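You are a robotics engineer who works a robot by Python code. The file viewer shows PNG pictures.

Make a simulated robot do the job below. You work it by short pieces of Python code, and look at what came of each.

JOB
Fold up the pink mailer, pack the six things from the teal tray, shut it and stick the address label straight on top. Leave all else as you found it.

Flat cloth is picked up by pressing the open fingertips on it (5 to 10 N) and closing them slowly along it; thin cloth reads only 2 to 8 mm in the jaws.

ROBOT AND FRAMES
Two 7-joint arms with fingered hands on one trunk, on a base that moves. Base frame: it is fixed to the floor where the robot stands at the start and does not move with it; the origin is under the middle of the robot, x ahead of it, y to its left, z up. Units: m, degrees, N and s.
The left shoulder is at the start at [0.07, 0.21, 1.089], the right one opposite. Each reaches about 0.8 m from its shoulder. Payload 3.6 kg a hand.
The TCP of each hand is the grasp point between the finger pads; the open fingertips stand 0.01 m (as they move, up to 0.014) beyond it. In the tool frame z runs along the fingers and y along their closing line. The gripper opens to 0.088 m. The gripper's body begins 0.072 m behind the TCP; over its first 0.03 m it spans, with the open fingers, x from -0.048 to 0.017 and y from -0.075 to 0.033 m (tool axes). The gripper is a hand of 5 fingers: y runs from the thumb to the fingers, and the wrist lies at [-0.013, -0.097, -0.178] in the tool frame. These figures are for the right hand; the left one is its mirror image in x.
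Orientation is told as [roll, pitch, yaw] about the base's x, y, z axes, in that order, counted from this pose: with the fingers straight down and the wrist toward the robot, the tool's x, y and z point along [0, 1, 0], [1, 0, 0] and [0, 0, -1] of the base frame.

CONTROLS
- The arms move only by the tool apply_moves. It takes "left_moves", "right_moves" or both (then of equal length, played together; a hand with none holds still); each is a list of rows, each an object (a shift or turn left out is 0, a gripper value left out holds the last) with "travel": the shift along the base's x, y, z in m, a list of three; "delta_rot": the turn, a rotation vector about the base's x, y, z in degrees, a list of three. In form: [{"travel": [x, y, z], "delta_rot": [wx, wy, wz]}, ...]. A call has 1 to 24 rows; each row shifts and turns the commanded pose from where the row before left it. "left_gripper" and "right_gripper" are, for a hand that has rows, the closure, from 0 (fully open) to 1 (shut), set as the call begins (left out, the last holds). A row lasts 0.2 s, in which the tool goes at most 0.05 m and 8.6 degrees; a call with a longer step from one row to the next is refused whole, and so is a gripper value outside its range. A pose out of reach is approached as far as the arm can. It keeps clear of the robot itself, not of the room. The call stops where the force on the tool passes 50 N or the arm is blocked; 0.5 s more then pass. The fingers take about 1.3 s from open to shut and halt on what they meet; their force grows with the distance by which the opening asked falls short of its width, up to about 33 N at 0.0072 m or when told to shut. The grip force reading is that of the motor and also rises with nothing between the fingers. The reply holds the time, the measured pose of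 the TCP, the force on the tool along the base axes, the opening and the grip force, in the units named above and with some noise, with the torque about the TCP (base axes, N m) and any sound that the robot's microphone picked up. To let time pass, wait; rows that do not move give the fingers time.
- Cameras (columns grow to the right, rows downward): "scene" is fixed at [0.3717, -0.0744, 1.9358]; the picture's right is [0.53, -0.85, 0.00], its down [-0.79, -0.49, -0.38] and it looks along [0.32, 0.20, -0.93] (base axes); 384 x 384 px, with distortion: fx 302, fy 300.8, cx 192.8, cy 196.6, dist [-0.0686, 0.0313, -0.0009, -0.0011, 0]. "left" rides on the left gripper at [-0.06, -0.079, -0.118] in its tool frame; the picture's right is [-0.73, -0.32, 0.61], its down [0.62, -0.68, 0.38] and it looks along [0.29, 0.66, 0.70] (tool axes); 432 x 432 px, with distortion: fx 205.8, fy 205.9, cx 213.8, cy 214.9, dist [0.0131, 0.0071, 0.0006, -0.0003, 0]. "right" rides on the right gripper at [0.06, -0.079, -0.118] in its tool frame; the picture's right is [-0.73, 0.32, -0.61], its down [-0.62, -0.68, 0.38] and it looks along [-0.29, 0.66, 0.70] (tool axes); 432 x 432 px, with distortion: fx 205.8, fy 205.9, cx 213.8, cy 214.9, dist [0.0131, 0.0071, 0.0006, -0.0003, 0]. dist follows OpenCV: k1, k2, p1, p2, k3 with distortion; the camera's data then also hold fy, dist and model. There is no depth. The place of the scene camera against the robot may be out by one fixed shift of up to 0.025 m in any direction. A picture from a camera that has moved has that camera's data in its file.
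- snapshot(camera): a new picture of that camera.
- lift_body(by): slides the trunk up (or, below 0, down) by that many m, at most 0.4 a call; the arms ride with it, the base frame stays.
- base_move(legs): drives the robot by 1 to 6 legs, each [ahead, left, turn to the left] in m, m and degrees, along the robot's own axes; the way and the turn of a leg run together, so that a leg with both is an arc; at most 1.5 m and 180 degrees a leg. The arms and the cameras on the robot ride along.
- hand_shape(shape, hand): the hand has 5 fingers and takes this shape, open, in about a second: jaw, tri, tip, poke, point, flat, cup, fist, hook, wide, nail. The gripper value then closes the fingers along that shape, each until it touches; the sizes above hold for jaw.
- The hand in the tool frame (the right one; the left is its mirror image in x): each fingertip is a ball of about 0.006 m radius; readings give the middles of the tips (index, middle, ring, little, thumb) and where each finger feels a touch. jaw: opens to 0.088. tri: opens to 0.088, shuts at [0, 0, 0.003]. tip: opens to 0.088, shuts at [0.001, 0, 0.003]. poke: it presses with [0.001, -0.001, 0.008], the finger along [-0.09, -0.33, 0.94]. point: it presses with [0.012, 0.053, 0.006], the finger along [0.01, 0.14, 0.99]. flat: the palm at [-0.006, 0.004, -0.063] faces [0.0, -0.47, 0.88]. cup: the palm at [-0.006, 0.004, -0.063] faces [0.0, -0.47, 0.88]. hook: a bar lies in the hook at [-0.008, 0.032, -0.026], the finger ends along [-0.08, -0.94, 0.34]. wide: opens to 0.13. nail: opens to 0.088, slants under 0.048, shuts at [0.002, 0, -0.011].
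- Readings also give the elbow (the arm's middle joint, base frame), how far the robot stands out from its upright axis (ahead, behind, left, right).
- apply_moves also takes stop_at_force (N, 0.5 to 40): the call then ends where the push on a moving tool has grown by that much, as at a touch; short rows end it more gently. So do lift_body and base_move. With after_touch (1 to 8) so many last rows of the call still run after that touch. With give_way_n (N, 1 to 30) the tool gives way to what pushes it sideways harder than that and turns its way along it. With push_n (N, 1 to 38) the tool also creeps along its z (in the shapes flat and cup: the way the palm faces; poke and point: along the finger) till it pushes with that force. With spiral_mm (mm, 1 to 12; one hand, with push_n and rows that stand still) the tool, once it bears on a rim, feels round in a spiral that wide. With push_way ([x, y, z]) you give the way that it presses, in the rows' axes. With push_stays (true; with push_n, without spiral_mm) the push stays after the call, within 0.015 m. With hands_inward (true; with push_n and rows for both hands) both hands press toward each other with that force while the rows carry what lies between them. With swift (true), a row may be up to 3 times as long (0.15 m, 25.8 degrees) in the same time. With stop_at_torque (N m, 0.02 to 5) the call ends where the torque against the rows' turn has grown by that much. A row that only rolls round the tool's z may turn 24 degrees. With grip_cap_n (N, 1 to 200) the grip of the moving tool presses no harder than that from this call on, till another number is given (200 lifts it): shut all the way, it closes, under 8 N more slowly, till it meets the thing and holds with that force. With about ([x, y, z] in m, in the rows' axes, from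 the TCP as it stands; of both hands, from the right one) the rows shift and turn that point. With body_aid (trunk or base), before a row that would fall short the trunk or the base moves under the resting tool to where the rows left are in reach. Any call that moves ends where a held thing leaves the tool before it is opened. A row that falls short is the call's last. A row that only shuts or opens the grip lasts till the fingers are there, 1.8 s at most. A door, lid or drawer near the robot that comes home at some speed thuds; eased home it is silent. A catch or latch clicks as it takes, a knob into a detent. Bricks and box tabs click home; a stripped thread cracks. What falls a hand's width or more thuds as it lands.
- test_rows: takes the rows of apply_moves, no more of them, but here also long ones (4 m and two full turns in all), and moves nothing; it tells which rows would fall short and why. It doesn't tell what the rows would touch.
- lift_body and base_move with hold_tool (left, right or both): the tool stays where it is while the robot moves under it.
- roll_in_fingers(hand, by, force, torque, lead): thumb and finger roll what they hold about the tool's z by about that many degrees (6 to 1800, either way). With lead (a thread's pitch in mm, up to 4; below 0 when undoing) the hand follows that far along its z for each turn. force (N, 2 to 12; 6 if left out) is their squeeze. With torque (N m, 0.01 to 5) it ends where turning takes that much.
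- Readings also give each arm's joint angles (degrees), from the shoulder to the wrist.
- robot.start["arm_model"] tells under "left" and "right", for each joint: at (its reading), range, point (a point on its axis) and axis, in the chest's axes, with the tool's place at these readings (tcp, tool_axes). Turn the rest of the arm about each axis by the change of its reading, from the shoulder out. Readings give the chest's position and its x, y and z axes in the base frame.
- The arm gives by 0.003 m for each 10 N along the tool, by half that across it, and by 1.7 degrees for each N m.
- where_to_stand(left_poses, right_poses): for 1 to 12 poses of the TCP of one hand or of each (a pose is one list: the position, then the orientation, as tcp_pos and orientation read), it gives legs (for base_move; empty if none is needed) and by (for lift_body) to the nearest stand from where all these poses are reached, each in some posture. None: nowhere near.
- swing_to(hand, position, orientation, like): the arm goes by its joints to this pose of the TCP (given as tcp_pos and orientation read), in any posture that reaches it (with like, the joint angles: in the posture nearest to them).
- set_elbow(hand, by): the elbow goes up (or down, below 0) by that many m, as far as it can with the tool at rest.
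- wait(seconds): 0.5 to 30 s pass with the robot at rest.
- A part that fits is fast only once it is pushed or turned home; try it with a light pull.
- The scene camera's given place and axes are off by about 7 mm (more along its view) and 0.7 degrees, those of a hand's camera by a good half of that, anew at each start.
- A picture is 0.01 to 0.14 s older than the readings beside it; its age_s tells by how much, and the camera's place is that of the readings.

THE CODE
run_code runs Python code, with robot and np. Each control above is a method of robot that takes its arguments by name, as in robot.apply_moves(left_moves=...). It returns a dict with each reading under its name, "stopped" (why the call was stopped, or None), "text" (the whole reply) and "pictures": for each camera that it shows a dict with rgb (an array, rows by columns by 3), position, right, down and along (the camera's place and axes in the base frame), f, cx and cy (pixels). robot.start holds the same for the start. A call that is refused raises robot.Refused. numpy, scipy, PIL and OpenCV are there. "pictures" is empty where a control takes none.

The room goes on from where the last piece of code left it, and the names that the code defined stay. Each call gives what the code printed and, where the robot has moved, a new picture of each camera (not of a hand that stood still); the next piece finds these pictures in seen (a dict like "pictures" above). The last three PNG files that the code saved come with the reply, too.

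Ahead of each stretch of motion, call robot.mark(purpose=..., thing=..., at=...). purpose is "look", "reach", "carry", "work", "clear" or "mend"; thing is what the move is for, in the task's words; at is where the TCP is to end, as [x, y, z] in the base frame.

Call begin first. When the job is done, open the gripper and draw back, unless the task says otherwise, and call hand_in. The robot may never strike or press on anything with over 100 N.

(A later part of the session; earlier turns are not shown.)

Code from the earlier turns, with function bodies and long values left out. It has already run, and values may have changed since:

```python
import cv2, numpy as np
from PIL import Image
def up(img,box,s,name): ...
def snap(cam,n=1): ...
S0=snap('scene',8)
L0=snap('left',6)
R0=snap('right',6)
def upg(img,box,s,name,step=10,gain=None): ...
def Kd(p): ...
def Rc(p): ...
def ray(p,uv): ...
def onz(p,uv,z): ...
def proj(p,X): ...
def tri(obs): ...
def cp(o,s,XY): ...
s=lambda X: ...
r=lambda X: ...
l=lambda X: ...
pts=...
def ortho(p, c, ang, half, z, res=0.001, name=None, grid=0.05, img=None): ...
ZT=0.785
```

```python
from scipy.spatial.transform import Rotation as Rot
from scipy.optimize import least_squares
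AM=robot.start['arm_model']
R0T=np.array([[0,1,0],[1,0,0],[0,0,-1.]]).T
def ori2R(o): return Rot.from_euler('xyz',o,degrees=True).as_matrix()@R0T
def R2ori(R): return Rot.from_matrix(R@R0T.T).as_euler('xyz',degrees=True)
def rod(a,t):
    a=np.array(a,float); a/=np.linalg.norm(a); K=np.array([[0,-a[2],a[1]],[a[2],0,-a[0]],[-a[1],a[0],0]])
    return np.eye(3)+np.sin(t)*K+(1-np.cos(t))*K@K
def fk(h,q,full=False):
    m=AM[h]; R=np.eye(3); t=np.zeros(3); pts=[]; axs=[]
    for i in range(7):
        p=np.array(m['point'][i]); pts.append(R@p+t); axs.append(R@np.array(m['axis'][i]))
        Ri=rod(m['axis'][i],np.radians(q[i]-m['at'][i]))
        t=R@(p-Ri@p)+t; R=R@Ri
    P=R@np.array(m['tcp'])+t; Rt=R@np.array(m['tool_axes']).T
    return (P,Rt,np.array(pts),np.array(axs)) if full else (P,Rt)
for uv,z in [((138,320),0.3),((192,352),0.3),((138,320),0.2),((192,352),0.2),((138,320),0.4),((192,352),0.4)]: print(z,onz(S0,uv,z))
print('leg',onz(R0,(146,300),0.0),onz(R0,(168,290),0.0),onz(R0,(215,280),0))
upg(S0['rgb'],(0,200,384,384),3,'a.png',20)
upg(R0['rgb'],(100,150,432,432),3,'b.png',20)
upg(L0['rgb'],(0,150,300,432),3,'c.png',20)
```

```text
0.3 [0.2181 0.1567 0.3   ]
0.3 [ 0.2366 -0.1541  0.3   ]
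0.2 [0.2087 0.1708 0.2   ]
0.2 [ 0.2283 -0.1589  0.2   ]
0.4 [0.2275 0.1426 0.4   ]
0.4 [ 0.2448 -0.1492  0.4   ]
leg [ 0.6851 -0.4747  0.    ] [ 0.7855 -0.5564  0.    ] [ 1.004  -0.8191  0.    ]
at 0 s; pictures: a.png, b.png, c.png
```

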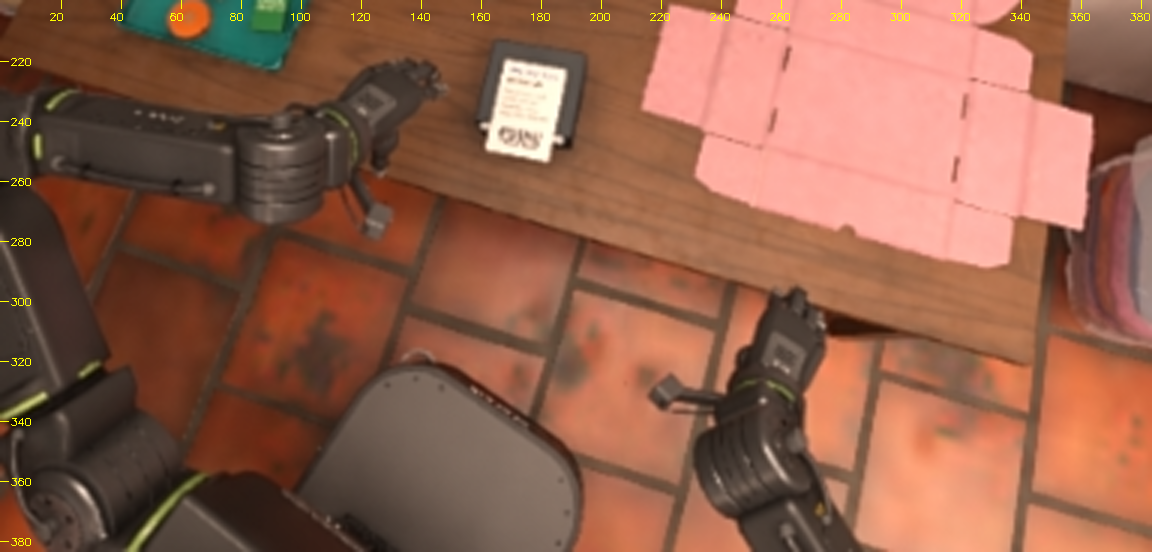

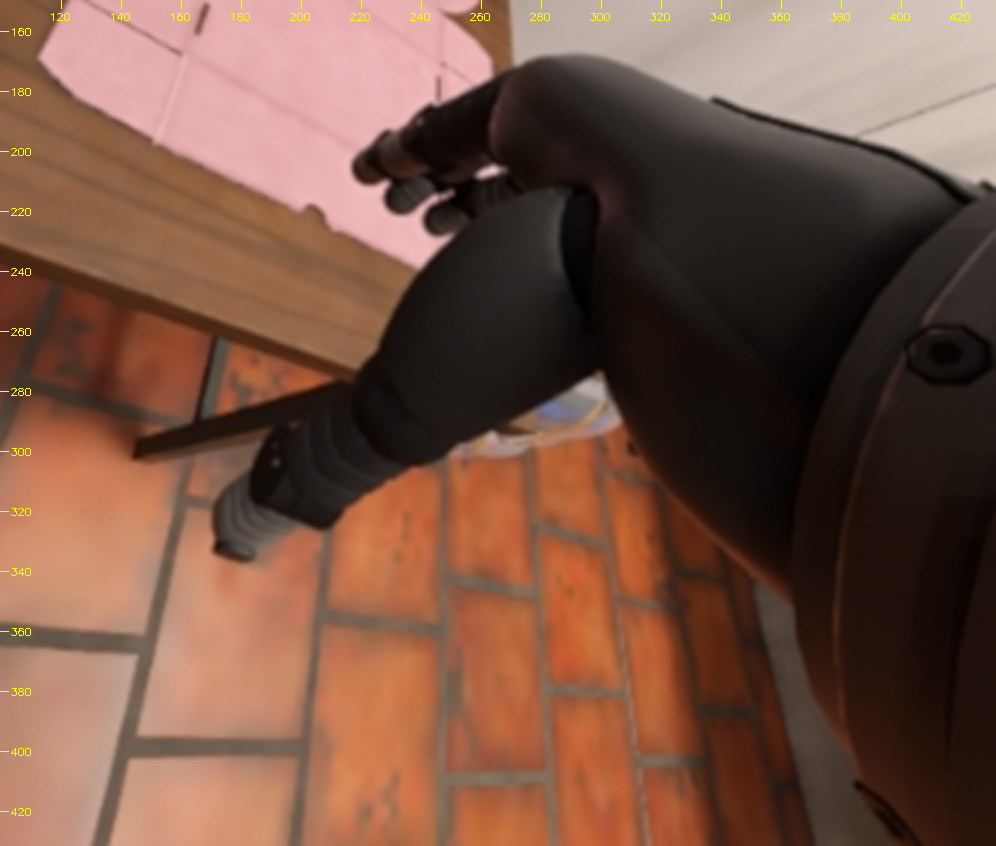

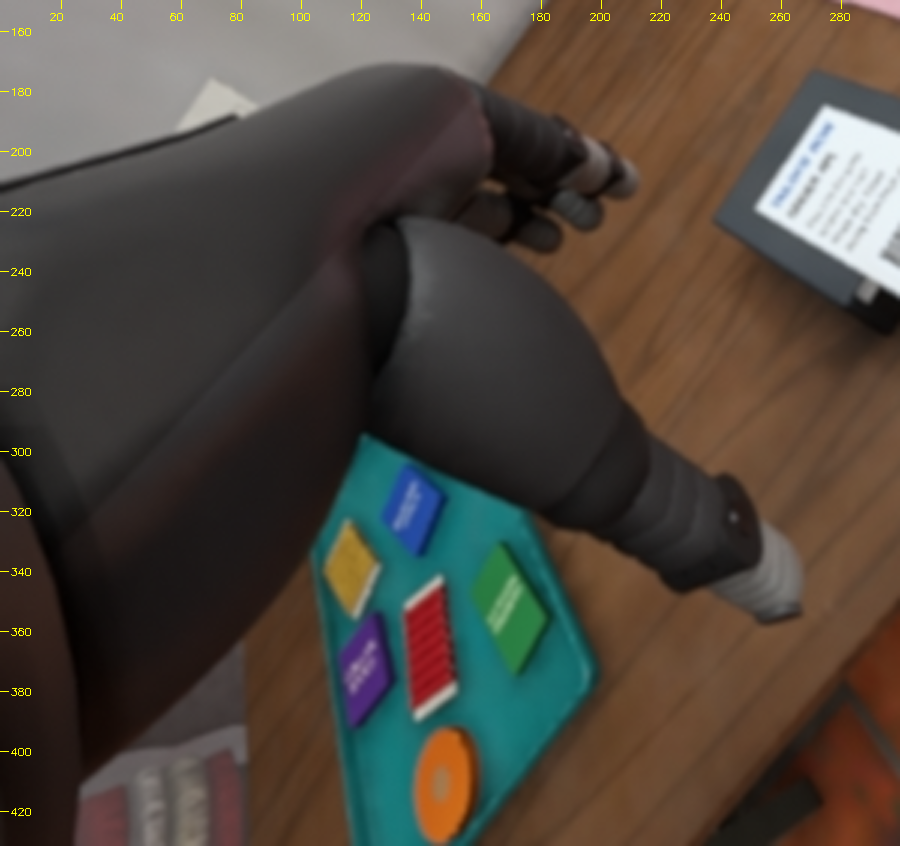

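```python
def Rz(a): return rod([0,0,1],np.radians(a))
def Rx(a): return rod([1,0,0],np.radians(a))
def Ry(a): return rod([0,1,0],np.radians(a))
class Fr:
    def __init__(s,o,ang): s.o=np.array(o,float); s.ang=ang; s.R=Rz(ang)
    def p(s,x): return s.o+np.array(x,float)@s.R.T
    def r(s,R): return s.R@R
    def inv(s,X): return (np.array(X,float)-s.o)@s.R
    def sub(s,x,a): return Fr(s.p(x),s.ang+a)
T=Fr([0.821,-0.230,0.787],15.5)
def ik(h,P,R,chest,q0=None,w=0.02):
    m=AM[h]; lo,hi=np.array(m['range']).T
    Pc=chest.inv(P); Rcx=chest.R.T@R
    qn=np.array([45,40,-30,90,0,0,0.]) if q0 is None else np.array(q0)
    def f(q):
        p,r=fk(h,q)
        mid=(lo+hi)/2; hw=(hi-lo)/2
        return np.r_[(p-Pc)*100,Rot.from_matrix(r@Rcx.T).as_rotvec()*20,w*3*((q-mid)/hw)**3,w*(q-qn)/90]
    s=least_squares(f,np.clip(qn,lo+1,hi-1),bounds=(lo,hi),max_nfev=60)
    q=s.x; p,r,pts,_=fk(h,q,True)
    return q,np.linalg.norm(p-Pc),np.degrees(np.linalg.norm(Rot.from_matrix(r@Rcx.T).as_rotvec())),pts
def tool(y,z):
    z=np.array(z,float); z/=np.linalg.norm(z); y=np.array(y,float); y-=z*(y@z); y/=np.linalg.norm(y)
    return np.array([np.cross(y,z),y,z]).T
def down(yaw=0,pitch=0,roll=0):  # pitch>0: fingers swing forward (along heading)
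    return Rz(yaw)@Ry(-pitch)@Rx(roll)@R0T
B1=T.sub([-0.12,-0.03,0],-25)
def lidpose(B,th,r=0.17,v=-0.165):
    Rr=Ry(-th); return B.p(np.array([0.081,v,0])+Rr@np.array([r,0,0])),B.r(Rr@tool([0,0,-1],[0,1,0]))
for D,vr,zs in [(0.34,-0.06,1.15),(0.32,-0.08,1.15),(0.32,-0.08,1.09),(0.32,-0.08,1.22)]:
    ch=T.sub([-0.26-D,vr,zs-0.787],0); print('---',D,vr,zs)
    q=AM['right']['at']
    for nm,(P,R) in [('lid%d'%t,lidpose(B1,t)) for t in (0,45,90,120)]+[('pinch',(B1.p([0,-0.122,0.035]),B1.r(down(90)))),('sideup',(B1.p([0,-0.27,0.0]),B1.r(down(70,40)))),('front',(B1.p([-0.12,-0.07,0.03]),B1.r(down(45,35))))]:
        q,ep,er,pts=ik('right',P,R,ch,q); print(nm,q.round(0),round(ep,4),round(er,1),pts[3].round(2),pts[5].round(2))
    q=AM['left']['at']
    for nm,(P,R) in [('L0',(T.p([-0.02,0.03,0]),T.r(down(-10)))),('L1',(B1.p([-0.02,0.03,0]),B1.r(down(-10)))),('L2',(B1.p([0.02,0.03,0]),B1.r(down(-70)))),('Lfront',(B1.p([-0.12,0.0,0.03]),B1.r(down(0,35))))]:
        q,ep,er,pts=ik('left',P,R,ch,q); print(nm,q.round(0),round(ep,4),round(er,1),pts[3].round(2),pts[5].round(2))
```

```text
--- 0.34 -0.06 1.15
lid0 [ 47.  34. -50.  43. 114. -59.  92.] 0.0 0.0 [ 0.28 -0.36 -0.17] [ 0.55 -0.38 -0.27]
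lid45 [ 23.  50. -31.  97.  75. -30. 105.] 0.0 0.0 [ 0.17 -0.44 -0.18] [ 0.45 -0.33 -0.18]
lid90 [-10.  34.  -7. 124.  46. -15.  77.] 0.0 0.0 [ 0.05 -0.38 -0.26] [ 0.32 -0.27 -0.21]
lid120 [-18.  41. -21. 123.  39.  21.  54.] 0.0 0.0 [ 0.02 -0.4  -0.23] [ 0.26 -0.25 -0.28]
pinch [ 55.  49. -77. 116.  64. -50.  -0.] 0.0 0.0 [ 0.25 -0.42 -0.12] [ 0.4  -0.17 -0.15]
sideup [ 12.  79. -69. 116.  59.  28. -10.] 0.0 0.0 [ 0.1  -0.51 -0.08] [ 0.24 -0.36 -0.29]
front [  -4.   26.  -62.  130.  131.   57. -122.] 0.0 0.0 [ 0.06 -0.32 -0.29] [ 0.18 -0.06 -0.24]
L0 [ 70.  32. -95.  89.  38. -54.  66.] 0.0 0.0 [ 0.33  0.35 -0.1 ] [ 0.49  0.12 -0.19]
L1 [ 61.  41. -90. 110.  36. -52.  48.] 0.0 0.0 [ 0.29  0.39 -0.12] [ 0.4   0.13 -0.19]
L2 [ 71.  30. -95.  77. 111. -50. -62.] 0.0 0.0 [ 0.33  0.34 -0.09] [ 0.53  0.14 -0.19]
Lfront [ 17.  55. -75. 134. 138.  52. -97.] 0.0 0.0 [ 0.13  0.45 -0.19] [ 0.21  0.17 -0.24]
--- 0.32 -0.08 1.15
lid0 [ 43.  38. -51.  56. 113. -54.  98.] 0.0 0.0 [ 0.25 -0.38 -0.17] [ 0.53 -0.36 -0.27]
lid45 [ 20.  50. -30. 103.  66. -30. 113.] 0.0 0.0 [ 0.16 -0.44 -0.19] [ 0.43 -0.31 -0.18]
lid90 [-13.  31.  -8. 128.  38. -17.  82.] 0.0 0.0 [ 0.04 -0.36 -0.26] [ 0.3  -0.25 -0.21]
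lid120 [-22.  37. -21. 125.  33.  19.  54.] 0.0 0.0 [-0.   -0.39 -0.24] [ 0.24 -0.23 -0.28]
pinch [ 55.  48. -79. 120.  58. -51.   7.] 0.0 0.0 [ 0.26 -0.42 -0.13] [ 0.38 -0.15 -0.15]
sideup [ -8.  76. -50. 120.  59.  24. -15.] 0.0 0.0 [ 0.07 -0.5  -0.1 ] [ 0.22 -0.34 -0.29]
front [ -10.   21.  -62.  129.  127.   55. -125.] 0.0 0.0 [ 0.03 -0.3  -0.29] [ 0.16 -0.04 -0.24]
L0 [ 70.  37. -97.  95.  36. -54.  69.] 0.0 0.0 [ 0.31  0.37 -0.09] [ 0.47  0.14 -0.19]
L1 [ 59.  46. -89. 115.  34. -52.  48.] 0.0 0.0 [ 0.27  0.41 -0.12] [ 0.38  0.15 -0.19]
L2 [ 70.  35. -95.  84. 108. -49. -60.] 0.0 0.0 [ 0.32  0.36 -0.09] [ 0.51  0.16 -0.19]
Lfront [ 11.  60. -73. 137. 133.  50. -93.] 0.0 0.0 [ 0.11  0.46 -0.17] [ 0.19  0.19 -0.24]
--- 0.32 -0.08 1.09
lid0 [ 47.  46. -56.  67. 114. -52. 108.] 0.0 0.0 [ 0.25 -0.41 -0.14] [ 0.53 -0.36 -0.21]
lid45 [ 30.  58. -37. 109.  66. -31. 126.] 0.0 0.0 [ 0.18 -0.46 -0.14] [ 0.43 -0.31 -0.12]
lid90 [ -8.  33.  -6. 136.  31. -28.  95.] 0.0 0.0 [ 0.06 -0.38 -0.26] [ 0.3  -0.25 -0.15]
lid120 [-24.  32. -13. 136.  21.   5.  68.] 0.0 0.0 [-0.01 -0.37 -0.25] [ 0.24 -0.23 -0.22]
pinch [ 67.  50. -82. 125.  66. -54.  11.] 0.0 0.0 [ 0.27 -0.43 -0.08] [ 0.38 -0.15 -0.09]
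sideup [ 19.  87. -75. 130.  75.  27. -25.] 0.0 0.0 [ 0.09 -0.52 -0.04] [ 0.22 -0.34 -0.23]
front [  -9.   17.  -62.  138.  133.   63. -138.] 0.0 0.0 [ 0.03 -0.28 -0.3 ] [ 0.16 -0.04 -0.18]
L0 [  81.   39. -101.  101.   44.  -57.   69.] 0.0 0.0 [ 0.32  0.38 -0.05] [ 0.47  0.14 -0.13]
L1 [ 73.  48. -95. 121.  42. -54.  51.] 0.0 0.0 [ 0.28  0.42 -0.07] [ 0.38  0.15 -0.13]
L2 [ 76.  38. -92.  90. 108. -54. -54.] 0.0 0.0 [ 0.32  0.38 -0.06] [ 0.51  0.16 -0.13]
Lfront [ 29.  64. -86. 144. 137.  56. -91.] 0.0133 2.3 [ 0.15  0.47 -0.14] [ 0.2   0.19 -0.2 ]
--- 0.32 -0.08 1.22
lid0 [ 42.  25. -41.  30. 109. -59.  80.] 0.0 0.0 [ 0.28 -0.32 -0.2 ] [ 0.53 -0.36 -0.34]
lid45 [ 13.  40. -24.  94.  72. -30.  94.] 0.0 0.0 [ 0.15 -0.4  -0.23] [ 0.43 -0.31 -0.25]
lid90 [-13.  34. -16. 117.  51.  -2.  67.] 0.0 0.0 [ 0.04 -0.38 -0.26] [ 0.3  -0.25 -0.28]
lid120 [-15.  41. -35. 111.  39.  35.  49.] 0.0 0.0 [ 0.03 -0.4  -0.24] [ 0.24 -0.23 -0.35]
pinch [ 45.  45. -78. 111.  53. -45.   1.] 0.0 0.0 [ 0.24 -0.41 -0.16] [ 0.38 -0.15 -0.22]
sideup [ -3.  66. -57. 105.  46.  29.  -7.] 0.0 0.0 [ 0.08 -0.48 -0.15] [ 0.22 -0.34 -0.36]
front [ -10.   22.  -62.  115.  117.   48. -110.] 0.0 0.0 [ 0.03 -0.3  -0.29] [ 0.16 -0.04 -0.31]
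L0 [ 56.  33. -89.  85.  27. -50.  65.] 0.0 0.0 [ 0.3   0.35 -0.15] [ 0.47  0.14 -0.26]
L1 [ 44.  42. -82. 105.  27. -47.  42.] 0.0 0.0 [ 0.24  0.4  -0.17] [ 0.38  0.15 -0.26]
L2 [ 59.  30. -88.  73. 104. -49. -68.] 0.0 0.0 [ 0.31  0.34 -0.14] [ 0.51  0.16 -0.26]
Lfront [  4.  53. -69. 123. 120.  43. -84.] 0.0 0.0 [ 0.09  0.44 -0.2 ] [ 0.19  0.19 -0.31]
at 0 s; pictures: none, as the robot has not moved
```

```python
ST=dict(robot.start)
LOG=[]
def upd(r):
    global ST
    for k,v in r.items():
        if k not in('pictures',): ST[k]=v
    LOG.append({k:v for k,v in r.items() if k!='pictures'})
    return r
def pose(h): return np.array(ST[h+'_tcp_pos']),ori2R(ST[h+'_orientation'])
def drive_leg(target):
    x,y,hd=ST['robot x, y, heading']; d=Rz(-hd)@(np.array([target.o[0]-x,target.o[1]-y,0])); th=np.radians(target.ang-hd)
    if abs(th)<1e-4: return [float(d[0]),float(d[1]),0.0]
    V=np.array([[np.sin(th),-(1-np.cos(th))],[1-np.cos(th),np.sin(th)]])/th
    a=np.linalg.solve(V,d[:2]); return [float(a[0]),float(a[1]),float(np.degrees(th))]
stand=T.sub([-0.26-0.335,-0.07,0],0)
leg=drive_leg(stand); print(leg,stand.o)
robot.mark(purpose='reach',thing='pink mailer',at=[float(x) for x in T.p([-0.02,0.03,0.01])])
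r=upd(robot.base_move(legs=[leg])); print(r['text'])
r=upd(robot.lift_body(by=0.07)); print(r['text'])
```

```text
[0.2036148434077475, -0.4894835778501228, 15.5] [ 0.2663 -0.4565  0.787 ]
time_s: 3.2
left_tcp_pos: [0.6603, -0.1381, 1.0537]
left_orientation: [0.1, 0.1, 16.2]
left_wrist_force: [0.9, 0.2, -0.1]
left_moment: [-0.01, 0.01, -0.02]
left_opening: 0.0874
left_finger_force: 0.0
left_shape: jaw
left_fingertips: [[-0.0045, 0.0484, 0.0025], [0.0094, 0.0498, 0.0028], [0.0234, 0.0505, 0.0003], [0.0361, 0.0487, -0.0163], [0.0002, -0.0503, 0.0008]]
left_joint angles: [124.7, 57.6, -100.1, 125.2, 82.0, -80.9, 68.4]
left_elbow: [0.3595, 0.0561, 1.1909]
right_tcp_pos: [0.7853, -0.5131, 0.9922]
right_orientation: [0.0, 0.1, 16.1]
right_wrist_force: [0.4, -0.2, 0.5]
right_moment: [-0.01, 0.04, -0.01]
right_opening: 0.0873
right_finger_force: 0.1
right_shape: jaw
right_fingertips: [[0.0053, 0.0494, 0.0024], [-0.0093, 0.0496, 0.0035], [-0.0226, 0.0503, 0.0002], [-0.0359, 0.047, -0.0161], [0.0, -0.0499, 0.0001]]
right_joint angles: [103.2, 63.0, -88.4, 126.8, 69.5, -80.9, 65.3]
right_elbow: [0.6204, -0.8327, 1.129]
trunk travel left (down, up): [-0.625, 0.315]
robot x, y, heading: [0.2682, -0.4423, 16.1]
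stands out: [0.543, 0.267, 0.52, 0.533]
chest position: [0.2698, -0.4443, 1.0896]
chest axes: [[0.9606, 0.278, -0.0019], [-0.278, 0.9606, -0.0007], [0.0017, 0.0013, 1.0]]
time_s: 4.7
left_tcp_pos: [0.6618, -0.1392, 1.1228]
left_orientation: [0.1, 0.2, 16.2]
left_wrist_force: [-0.1, 0.5, 0.2]
left_moment: [0.0, 0.01, 0.0]
left_opening: 0.0874
left_finger_force: 0.0
left_shape: jaw
left_fingertips: [[-0.0045, 0.0484, 0.0025], [0.0094, 0.0498, 0.0028], [0.0234, 0.0505, 0.0003], [0.0361, 0.0487, -0.0163], [0.0002, -0.0503, 0.0008]]
left_joint angles: [124.6, 57.6, -100.1, 125.3, 81.9, -80.9, 68.4]
left_elbow: [0.3599, 0.0534, 1.26]
right_tcp_pos: [0.7861, -0.5129, 1.0612]
right_orientation: [0.0, 0.1, 16.1]
right_wrist_force: [-0.3, -0.7, -0.3]
right_moment: [0.0, 0.0, 0.01]
right_opening: 0.0873
right_finger_force: 0.0
right_shape: jaw
right_fingertips: [[0.0053, 0.0494, 0.0024], [-0.0093, 0.0496, 0.0035], [-0.0226, 0.0503, 0.0002], [-0.0359, 0.047, -0.0161], [0.0, -0.0499, 0.0001]]
right_joint angles: [103.2, 62.9, -88.4, 126.7, 69.4, -80.9, 65.3]
right_elbow: [0.6168, -0.8327, 1.1964]
trunk travel left (down, up): [-0.695, 0.245]
robot x, y, heading: [0.2681, -0.4423, 16.1]
stands out: [0.544, 0.267, 0.519, 0.533]
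chest position: [0.2709, -0.4443, 1.1605]
chest axes: [[0.9606, 0.278, -0.0026], [-0.278, 0.9606, 0.0001], [0.0025, 0.0006, 1.0]]
at 5 s; pictures: scene, right, left
```

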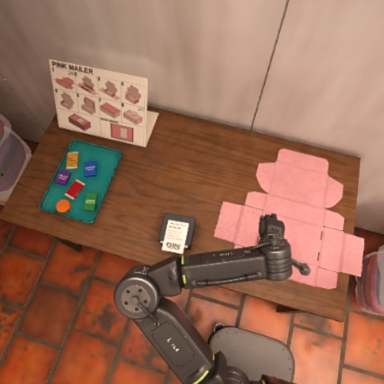

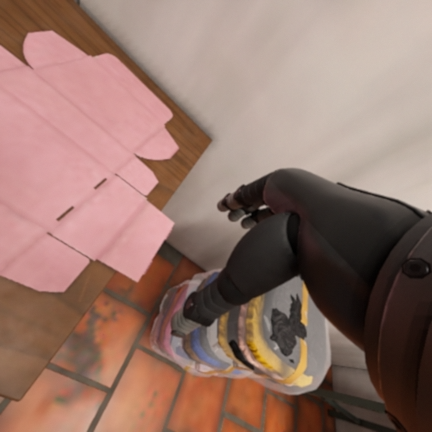

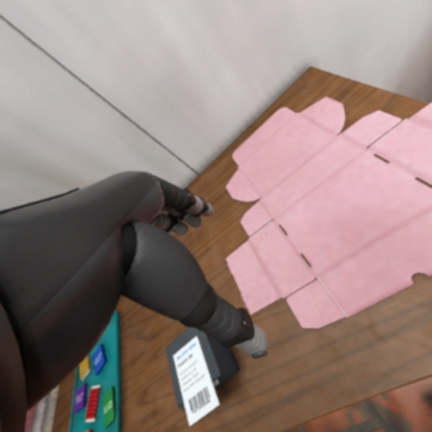

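```python
S1=snap('scene',6); L1=snap('left',6); R1=snap('right',6)
ortho(L1,T.p([0.1,0,0])[:2],15.5,(0.32,0.32),0.787,0.0006,'a.png',0.02)
ortho(R1,T.p([0.1,0,0])[:2],15.5,(0.32,0.32),0.787,0.0006,'b.png',0.02)
upg(L1['rgb'],(150,190,290,370),6,'c.png')
```

```text
at 5 s; pictures: a.png, b.png, c.png
```

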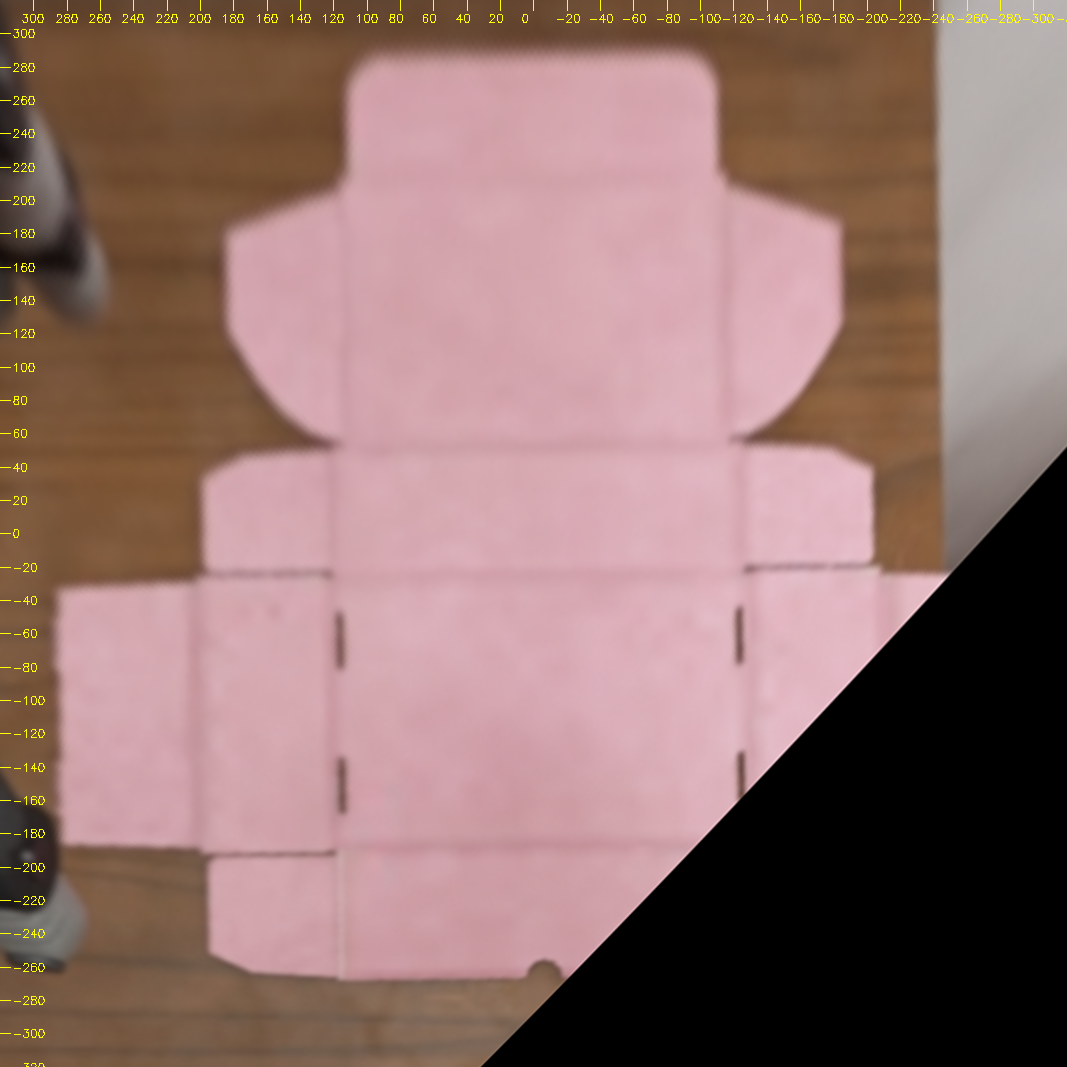

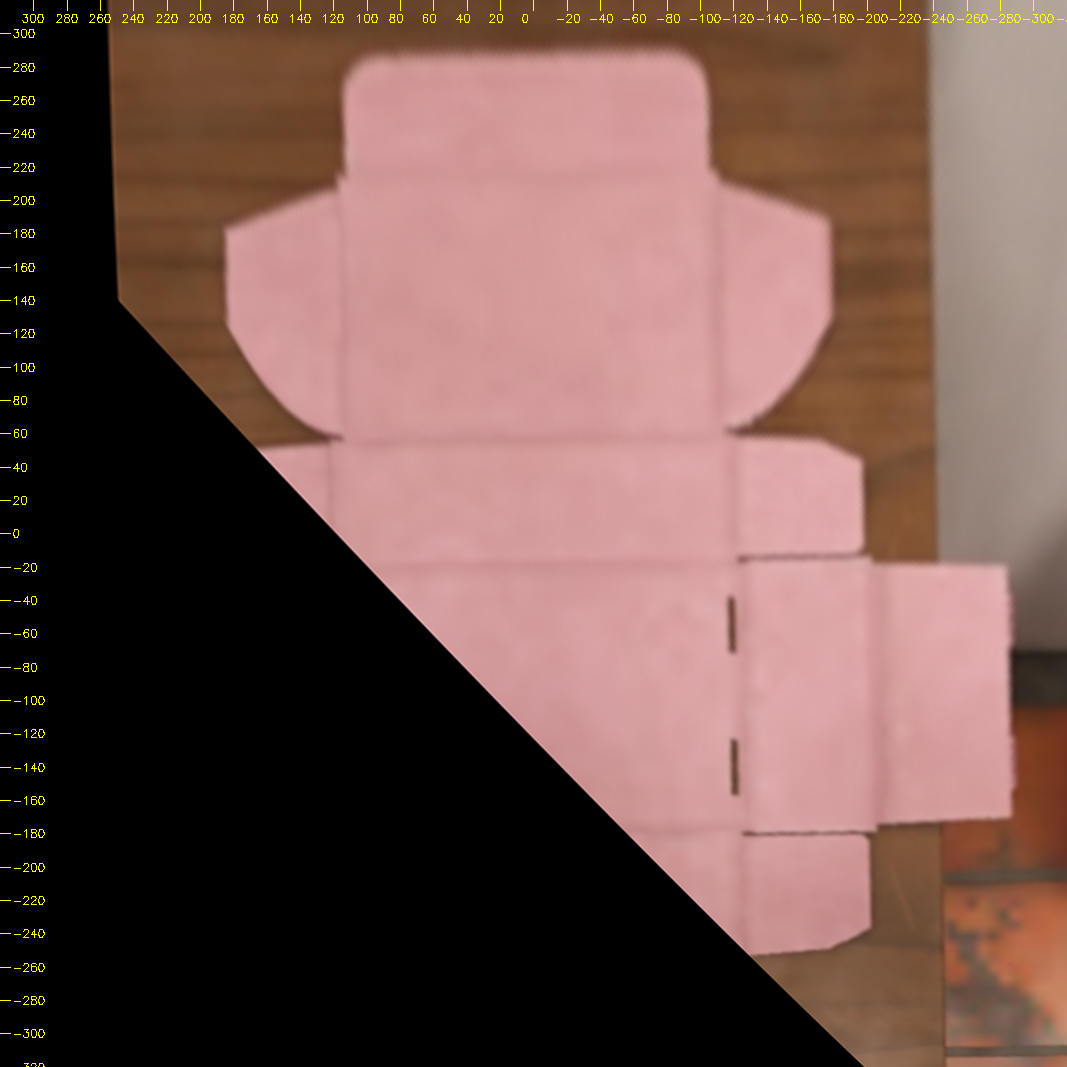

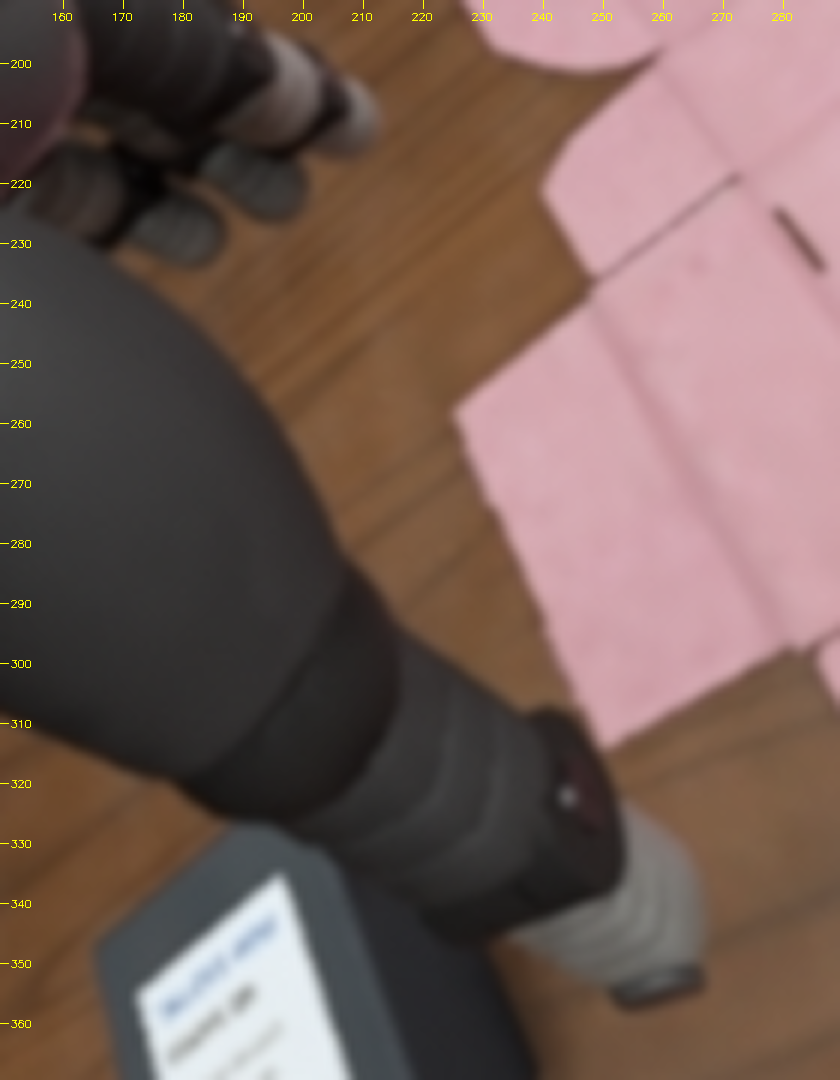

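```python
from scipy.ndimage import map_coordinates, gaussian_filter
COR={'scene':np.zeros(6),'left':np.zeros(6),'right':np.zeros(6)}
def cc(p,cam,c=None):
    c=COR[cam] if c is None else c
    R=Rc(p); q=dict(p); Rn=R@Rot.from_rotvec(c[:3]).as_matrix()
    q['position']=np.array(p['position'])+R@c[3:]; q['right'],q['down'],q['along']=Rn.T; return q
DIM=dict(a=.0805,b=.124,inn=.284,inh=.0775,ear=.200,eu=.157,fw=.1595,lid=.316,tuck=.394,tw=.110,dust=.183,d0=.290,d1=.313,sv=.1195,su=.0435)
def segs(D):
    # (p0,p1) outline pieces for the left half, outward normal is to the right of p0->p1 flipped by sign
    S=[]
    def add(p0,p1,n): 
        for sg in (1,-1): S.append((np.array([p0[0],sg*p0[1]]),np.array([p1[0],sg*p1[1]]),np.array([n[0],sg*n[1]])/np.linalg.norm(n)))
    add((-D['fw'],.02),(-D['fw'],.11),(-1,0))
    add((-.135,D['ear']),(-.092,D['ear']),(0,1)); add((.092,D['ear']),(.135,D['ear']),(0,1))
    add((-D['inh']-.001,.22),(-D['inh'],.275),(-1,0)); add((D['inh']+.001,.22),(D['inh'],.275),(1,0))
    add((-.02,D['inn']),(.02,D['inn']),(0,1))
    add((D['tuck'],.0),(D['tuck'],.085),(1,0)); add((.33,D['tw']),(.37,D['tw']),(0,1))
    add((.24,D['dust']),(.28,D['dust']),(0,1))
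    f=lambda t:(D['d1']+(D['d0']-D['d1'])*t,.114+(D['dust']-.114)*t)
    add(f(.2),f(.85),(1,.33))
    return S
def edgepts(p,F,S,rng=4.0,chan=None):
    im=p['rgbf'] if 'rgbf' in p else p['rgb'].astype(float)
    g=im[...,2]+im[...,0] if chan is None else chan(im); H,W=g.shape; out=[]
    for k,(p0,p1,n) in enumerate(S):
        for t in np.linspace(0,1,6):
            x=p0+(p1-p0)*t; X=F.p([x[0],x[1],0])
            if (X-p['position'])@p['along']<0.05: continue
            uv=proj(p,X); tg=proj(p,F.p([*(x+(p1-p0)*.01),0]))-uv; tg/=np.linalg.norm(tg); nn=np.array([-tg[1],tg[0]])
            if nn@(proj(p,F.p([*(x+n*.002),0]))-uv)<0: nn=-nn
            ss=np.arange(-rng-2,rng+2.01,.25); Q=uv+ss[:,None]*nn
            if Q.min()<1 or Q[:,0].max()>W-2 or Q[:,1].max()>H-2: continue
            pr=map_coordinates(g,[Q[:,1],Q[:,0]],order=3 if False else 1); d=np.gradient(gaussian_filter(pr,2))
            i=np.argmin(d[8:-8])+8
            hi_=pr[max(i-9,0)]; lo_=pr[min(i+9,len(pr)-1)]
            if hi_<300 or hi_-lo_<90 or lo_<100: continue
            w=np.clip(-d[i-6:i+7],0,None); sp=(ss[i-6:i+7]*w).sum()/w.sum()
            out.append((k,uv+sp*nn))
    return out
def slotpts(p,F,D):
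    im=p['rgbf'] if 'rgbf' in p else p['rgb'].astype(float); g=im[...,0]; out=[]; H,W=g.shape
    for su in (1,-1):
        for sv in (1,-1):
            X=F.p([su*D['su'],sv*D['sv'],0])
            if (X-p['position'])@p['along']<0.05: continue
            c=np.array([su*D['su'],sv*D['sv']]); ok=True
            for it in range(3):
                uu,vv=np.meshgrid(np.arange(-.028,.0281,.0005),np.arange(-.012,.0121,.0005),indexing='ij')
                Q=proj(p,F.p(np.c_[uu.ravel()+c[0],vv.ravel()+c[1],0*uu.ravel()]))
                if Q.min()<1 or Q[:,0].max()>W-2 or Q[:,1].max()>H-2: ok=False;break
                v=map_coordinates(g,[Q[:,1],Q[:,0]],order=1); md=np.median(v); w=np.clip(md-v-0.3*(md-v.min()),0,None)
                if md<150 or (v<0.6*md).mean()>0.15 or w.sum()==0: ok=False;break
                c=c+np.array([(w*uu.ravel()).sum(),(w*vv.ravel()).sum()])/w.sum()
            if ok: out.append(((su,sv),proj(p,F.p([c[0],c[1],0]))))
    return out
views=[('scene',S0),('left',L0),('right',R0),('left',L1),('right',R1)]
keys=list(DIM); B0=Fr(T.p([-0.003,-0.002,0]),16.2)
for it in range(4):
    obs=[(cam,p,edgepts(cc(p,cam),B0,segs(DIM)),slotpts(cc(p,cam),B0,DIM)) for cam,p in views]
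    def unpack(x):
        return Fr(x[:3],x[3]),dict(zip(keys,x[4:4+len(keys)])),{c:x[4+len(keys)+6*i:10+len(keys)+6*i] for i,c in enumerate(('scene','left','right'))}
    D_=dict(DIM)
    def res(x):
        F,D,C=unpack(x); S=segs(D); r=[]
        for cam,p,E,SL in obs:
            q=cc(p,cam,C[cam])
            for k in set(e[0] for e in E):
                p0,p1,n=S[k]; ab=proj(q,F.p([[*p0,0],[*(p0+p1)/2,0],[*p1,0]])); t=ab[2]-ab[0]; t/=np.linalg.norm(t)
                r+= [np.cross(t,e[1]-ab.mean(0))/0.6 for e in E if e[0]==k]
            for (su,sv),uv in SL: r+=list((proj(q,F.p([su*D['su'],sv*D['sv'],0]))-uv)/0.25)
        for c,(sr,st) in dict(scene=(.009,.012),left=(.005,.003),right=(.005,.003)).items(): r+=list(C[c][:3]/sr)+list(C[c][3:]/st)
        r+=[(D[k]-D_[k])/.01 for k in keys]
        return np.array(r)
    x0=np.r_[B0.o,B0.ang,[DIM[k] for k in keys],COR['scene'],COR['left'],COR['right']]
    sol=least_squares(res,x0,loss='soft_l1',x_scale=np.r_[[.001]*3,.1,[.001]*(len(x0)-4)])
    B0,DIM,COR=unpack(sol.x); print(it,B0.o,B0.ang,np.sqrt(np.mean(sol.fun**2)),[(len(o[2]),len(o[3])) for o in obs])
print({k:round(v*1000,1) for k,v in DIM.items()}); print(COR)
```

```text
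0 [ 0.8195 -0.2353  0.7841] 16.065393632361676 0.42124804129964877 [(117, 4), (70, 2), (91, 2), (93, 3), (74, 2)]
1 [ 0.8195 -0.2356  0.784 ] 16.062115589214503 0.4443234370355318 [(117, 4), (70, 2), (93, 2), (92, 3), (74, 2)]
2 [ 0.8194 -0.2356  0.7842] 16.05501917566802 0.5382705672378788 [(117, 4), (70, 2), (94, 2), (92, 3), (74, 2)]
3 [ 0.8194 -0.2356  0.7841] 16.05828794826275 0.5354972912998853 [(117, 4), (70, 2), (94, 2), (92, 3), (74, 2)]
{'a': np.float64(80.5), 'b': np.float64(124.0), 'inn': np.float64(288.1), 'inh': np.float64(77.9), 'ear': np.float64(201.0), 'eu': np.float64(157.0), 'fw': np.float64(160.4), 'lid': np.float64(316.0), 'tuck': np.float64(394.9), 'tw': np.float64(111.3), 'dust': np.float64(184.6), 'd0': np.float64(290.6), 'd1': np.float64(315.8), 'sv': np.float64(119.9), 'su': np.float64(43.7)}
{'scene': array([ 0.    , -0.0069, -0.0071,  0.0018,  0.0062,  0.0045]), 'left': array([ 0.003 ,  0.0009,  0.0029,  0.0007, -0.0013,  0.003 ]), 'right': array([-0.0056,  0.0038,  0.0037,  0.0027,  0.0064, -0.0073])}
at 5 s; pictures: none, as the robot has not moved
```

```python
T=Fr(B0.o,B0.ang)
def panels(ang=None):
    A=dict(back=0,front=0,lid=0,tuck=0,dL=0,dR=0,eBL=0,eBR=0,eFL=0,eFR=0,sL=0,sR=0,iL=0,iR=0); A.update(ang or {})
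    a,b=.0808,.1245; out={}
    def H(R=np.eye(3),t=(0,0,0)): M=np.eye(4); M[:3,:3]=R; M[:3,3]=t; return M
    def put(n,M,pts): pts=np.array(pts,float); out[n]=(M,(np.c_[pts,np.zeros(len(pts)),np.ones(len(pts))]@M.T)[:,:3])
    put('bottom',H(),[(-a,-b),(a,-b),(a,b),(-a,b)])
    Mb=H(Ry(-A['back']),(a,0,0)); put('back',Mb,[(0,-.122),(.0775,-.122),(.0775,.122),(0,.122)])
    Mf=H(Ry(A['front']),(-a,0,0)); put('front',Mf,[(0,-.122),(-.079,-.122),(-.079,.122),(0,.122)])
    Ml=Mb@H(Ry(-A['lid']),(.0775,0,0)); put('lid',Ml,[(0,-.1145),(.159,-.1145),(.159,.1145),(0,.1145)])
    Mt=Ml@H(Ry(-A['tuck']),(.159,0,0)); put('tuck',Mt,[(0,-.111),(.058,-.111),(.072,-.105),(.077,-.092),(.077,.092),(.072,.105),(.058,.111),(0,.111)])
    for s,n in((1,'L'),(-1,'R')):
        put('d'+n,Ml@H(Rx(s*A['d'+n]),(0,s*.1145,0)),[(.003,0),(.008,s*.015),(.022,s*.034),(.047,s*.054),(.073,s*.0695),(.132,s*.0695),(.156,0)])
        put('eB'+n,Mb@H(Rx(s*A['eB'+n]),(0,s*.122,0)),[(.003,0),(.003,s*.0785),(.062,s*.0785),(.076,s*.054),(.0765,0)])
        put('eF'+n,Mf@H(Rx(s*A['eF'+n]),(0,s*.122,0)),[(-.003,0),(-.003,s*.0785),(-.062,s*.0785),(-.076,s*.054),(-.0765,0)])
        Ms=H(Rx(s*A['s'+n]),(0,s*b,0)); put('s'+n,Ms,[(-.082,0),(-.082,s*.079),(.082,s*.079),(.082,0)])
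        Mi=Ms@H(Rx(s*A['i'+n]/2),(0,s*.079,0))@H(Rx(s*A['i'+n]/2),(0,s*.005,0)); put('i'+n,Mi,[(-.079,0),(-.0775,s*.078),(.0775,s*.078),(.079,0)])
    return out
def overlay(p,F,ang=None,box=None,s=3,name=None,extra=None,only=None,col=(0,255,255)):
    img=p['rgb']; H_,W_=img.shape[:2]; x0,y0,x1,y1=box or (0,0,W_,H_)
    c=cv2.resize(img[y0:y1,x0:x1],None,fx=s,fy=s,interpolation=cv2.INTER_CUBIC).copy()
    def line(Xs,col):
        for A_,B_ in zip(Xs,np.roll(Xs,-1,0)):
            X=A_+(B_-A_)*np.linspace(0,1,14)[:,None]; d=(X-p['position']); ok=(d@p['along'])/np.linalg.norm(d,axis=1)>0.5
            uv=(proj(p,X)-[x0-.5,y0-.5])*s
            for i in range(13):
                if ok[i] and ok[i+1]: cv2.line(c,tuple(np.round(uv[i]*8-4).astype(int)),tuple(np.round(uv[i+1]*8-4).astype(int)),col,1,cv2.LINE_AA,3)
    if F is not None:
        for n,(M,pts) in panels(ang).items():
            if only is None or n in only: line(F.p(pts),col)
    for e in extra or []: line(np.array(e),(255,255,0))
    for x in range((x0//20+1)*20,x1,20):
        X=int((x-x0+0.5)*s); cv2.line(c,(X,0),(X,8),(255,255,0),1); cv2.putText(c,str(x),(X-12,20),0,0.35,(255,255,0),1)
    for y in range((y0//20+1)*20,y1,20):
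        Y=int((y-y0+0.5)*s); cv2.line(c,(0,Y),(8,Y),(255,255,0),1); cv2.putText(c,str(y),(10,Y+4),0,0.35,(255,255,0),1)
    if name: Image.fromarray(c).save(name)
    return c
print('far right corner',T.inv(onz(cc(R1,'right'),(212.5,140),0.782)),T.inv(onz(cc(L1,'left'),(310,66.5),0.782)),T.inv(onz(cc(S0,'scene'),(360,158),0.782)))
print('near right corner',T.inv(onz(cc(R1,'right'),(19,401),0.782)),T.inv(onz(cc(S0,'scene'),(343,321),0.782)))
tab=T.p([[-.256,-.242,-.002],[.447,-.242,-.002],[.447,1.15,-.002],[-.256,1.15,-.002]])
B1=T.sub([-0.12,-0.028,0],-25)
overlay(cc(R1,'right'),B0,None,None,2.4,'a.png',[tab])
overlay(cc(S0,'scene'),B1,None,(150,130,384,350),4.4,'b.png',[tab])
overlay(cc(L1,'left'),B0,None,None,2.4,'c.png',[tab]);
```

```text
far right corner [ 0.4455 -0.2477 -0.0021] [ 0.4411 -0.244  -0.0021] [ 0.444  -0.2468 -0.0021]
near right corner [-0.2552 -0.2452 -0.0021] [-0.2539 -0.2416 -0.0021]
at 5 s; pictures: a.png, b.png, c.png
```

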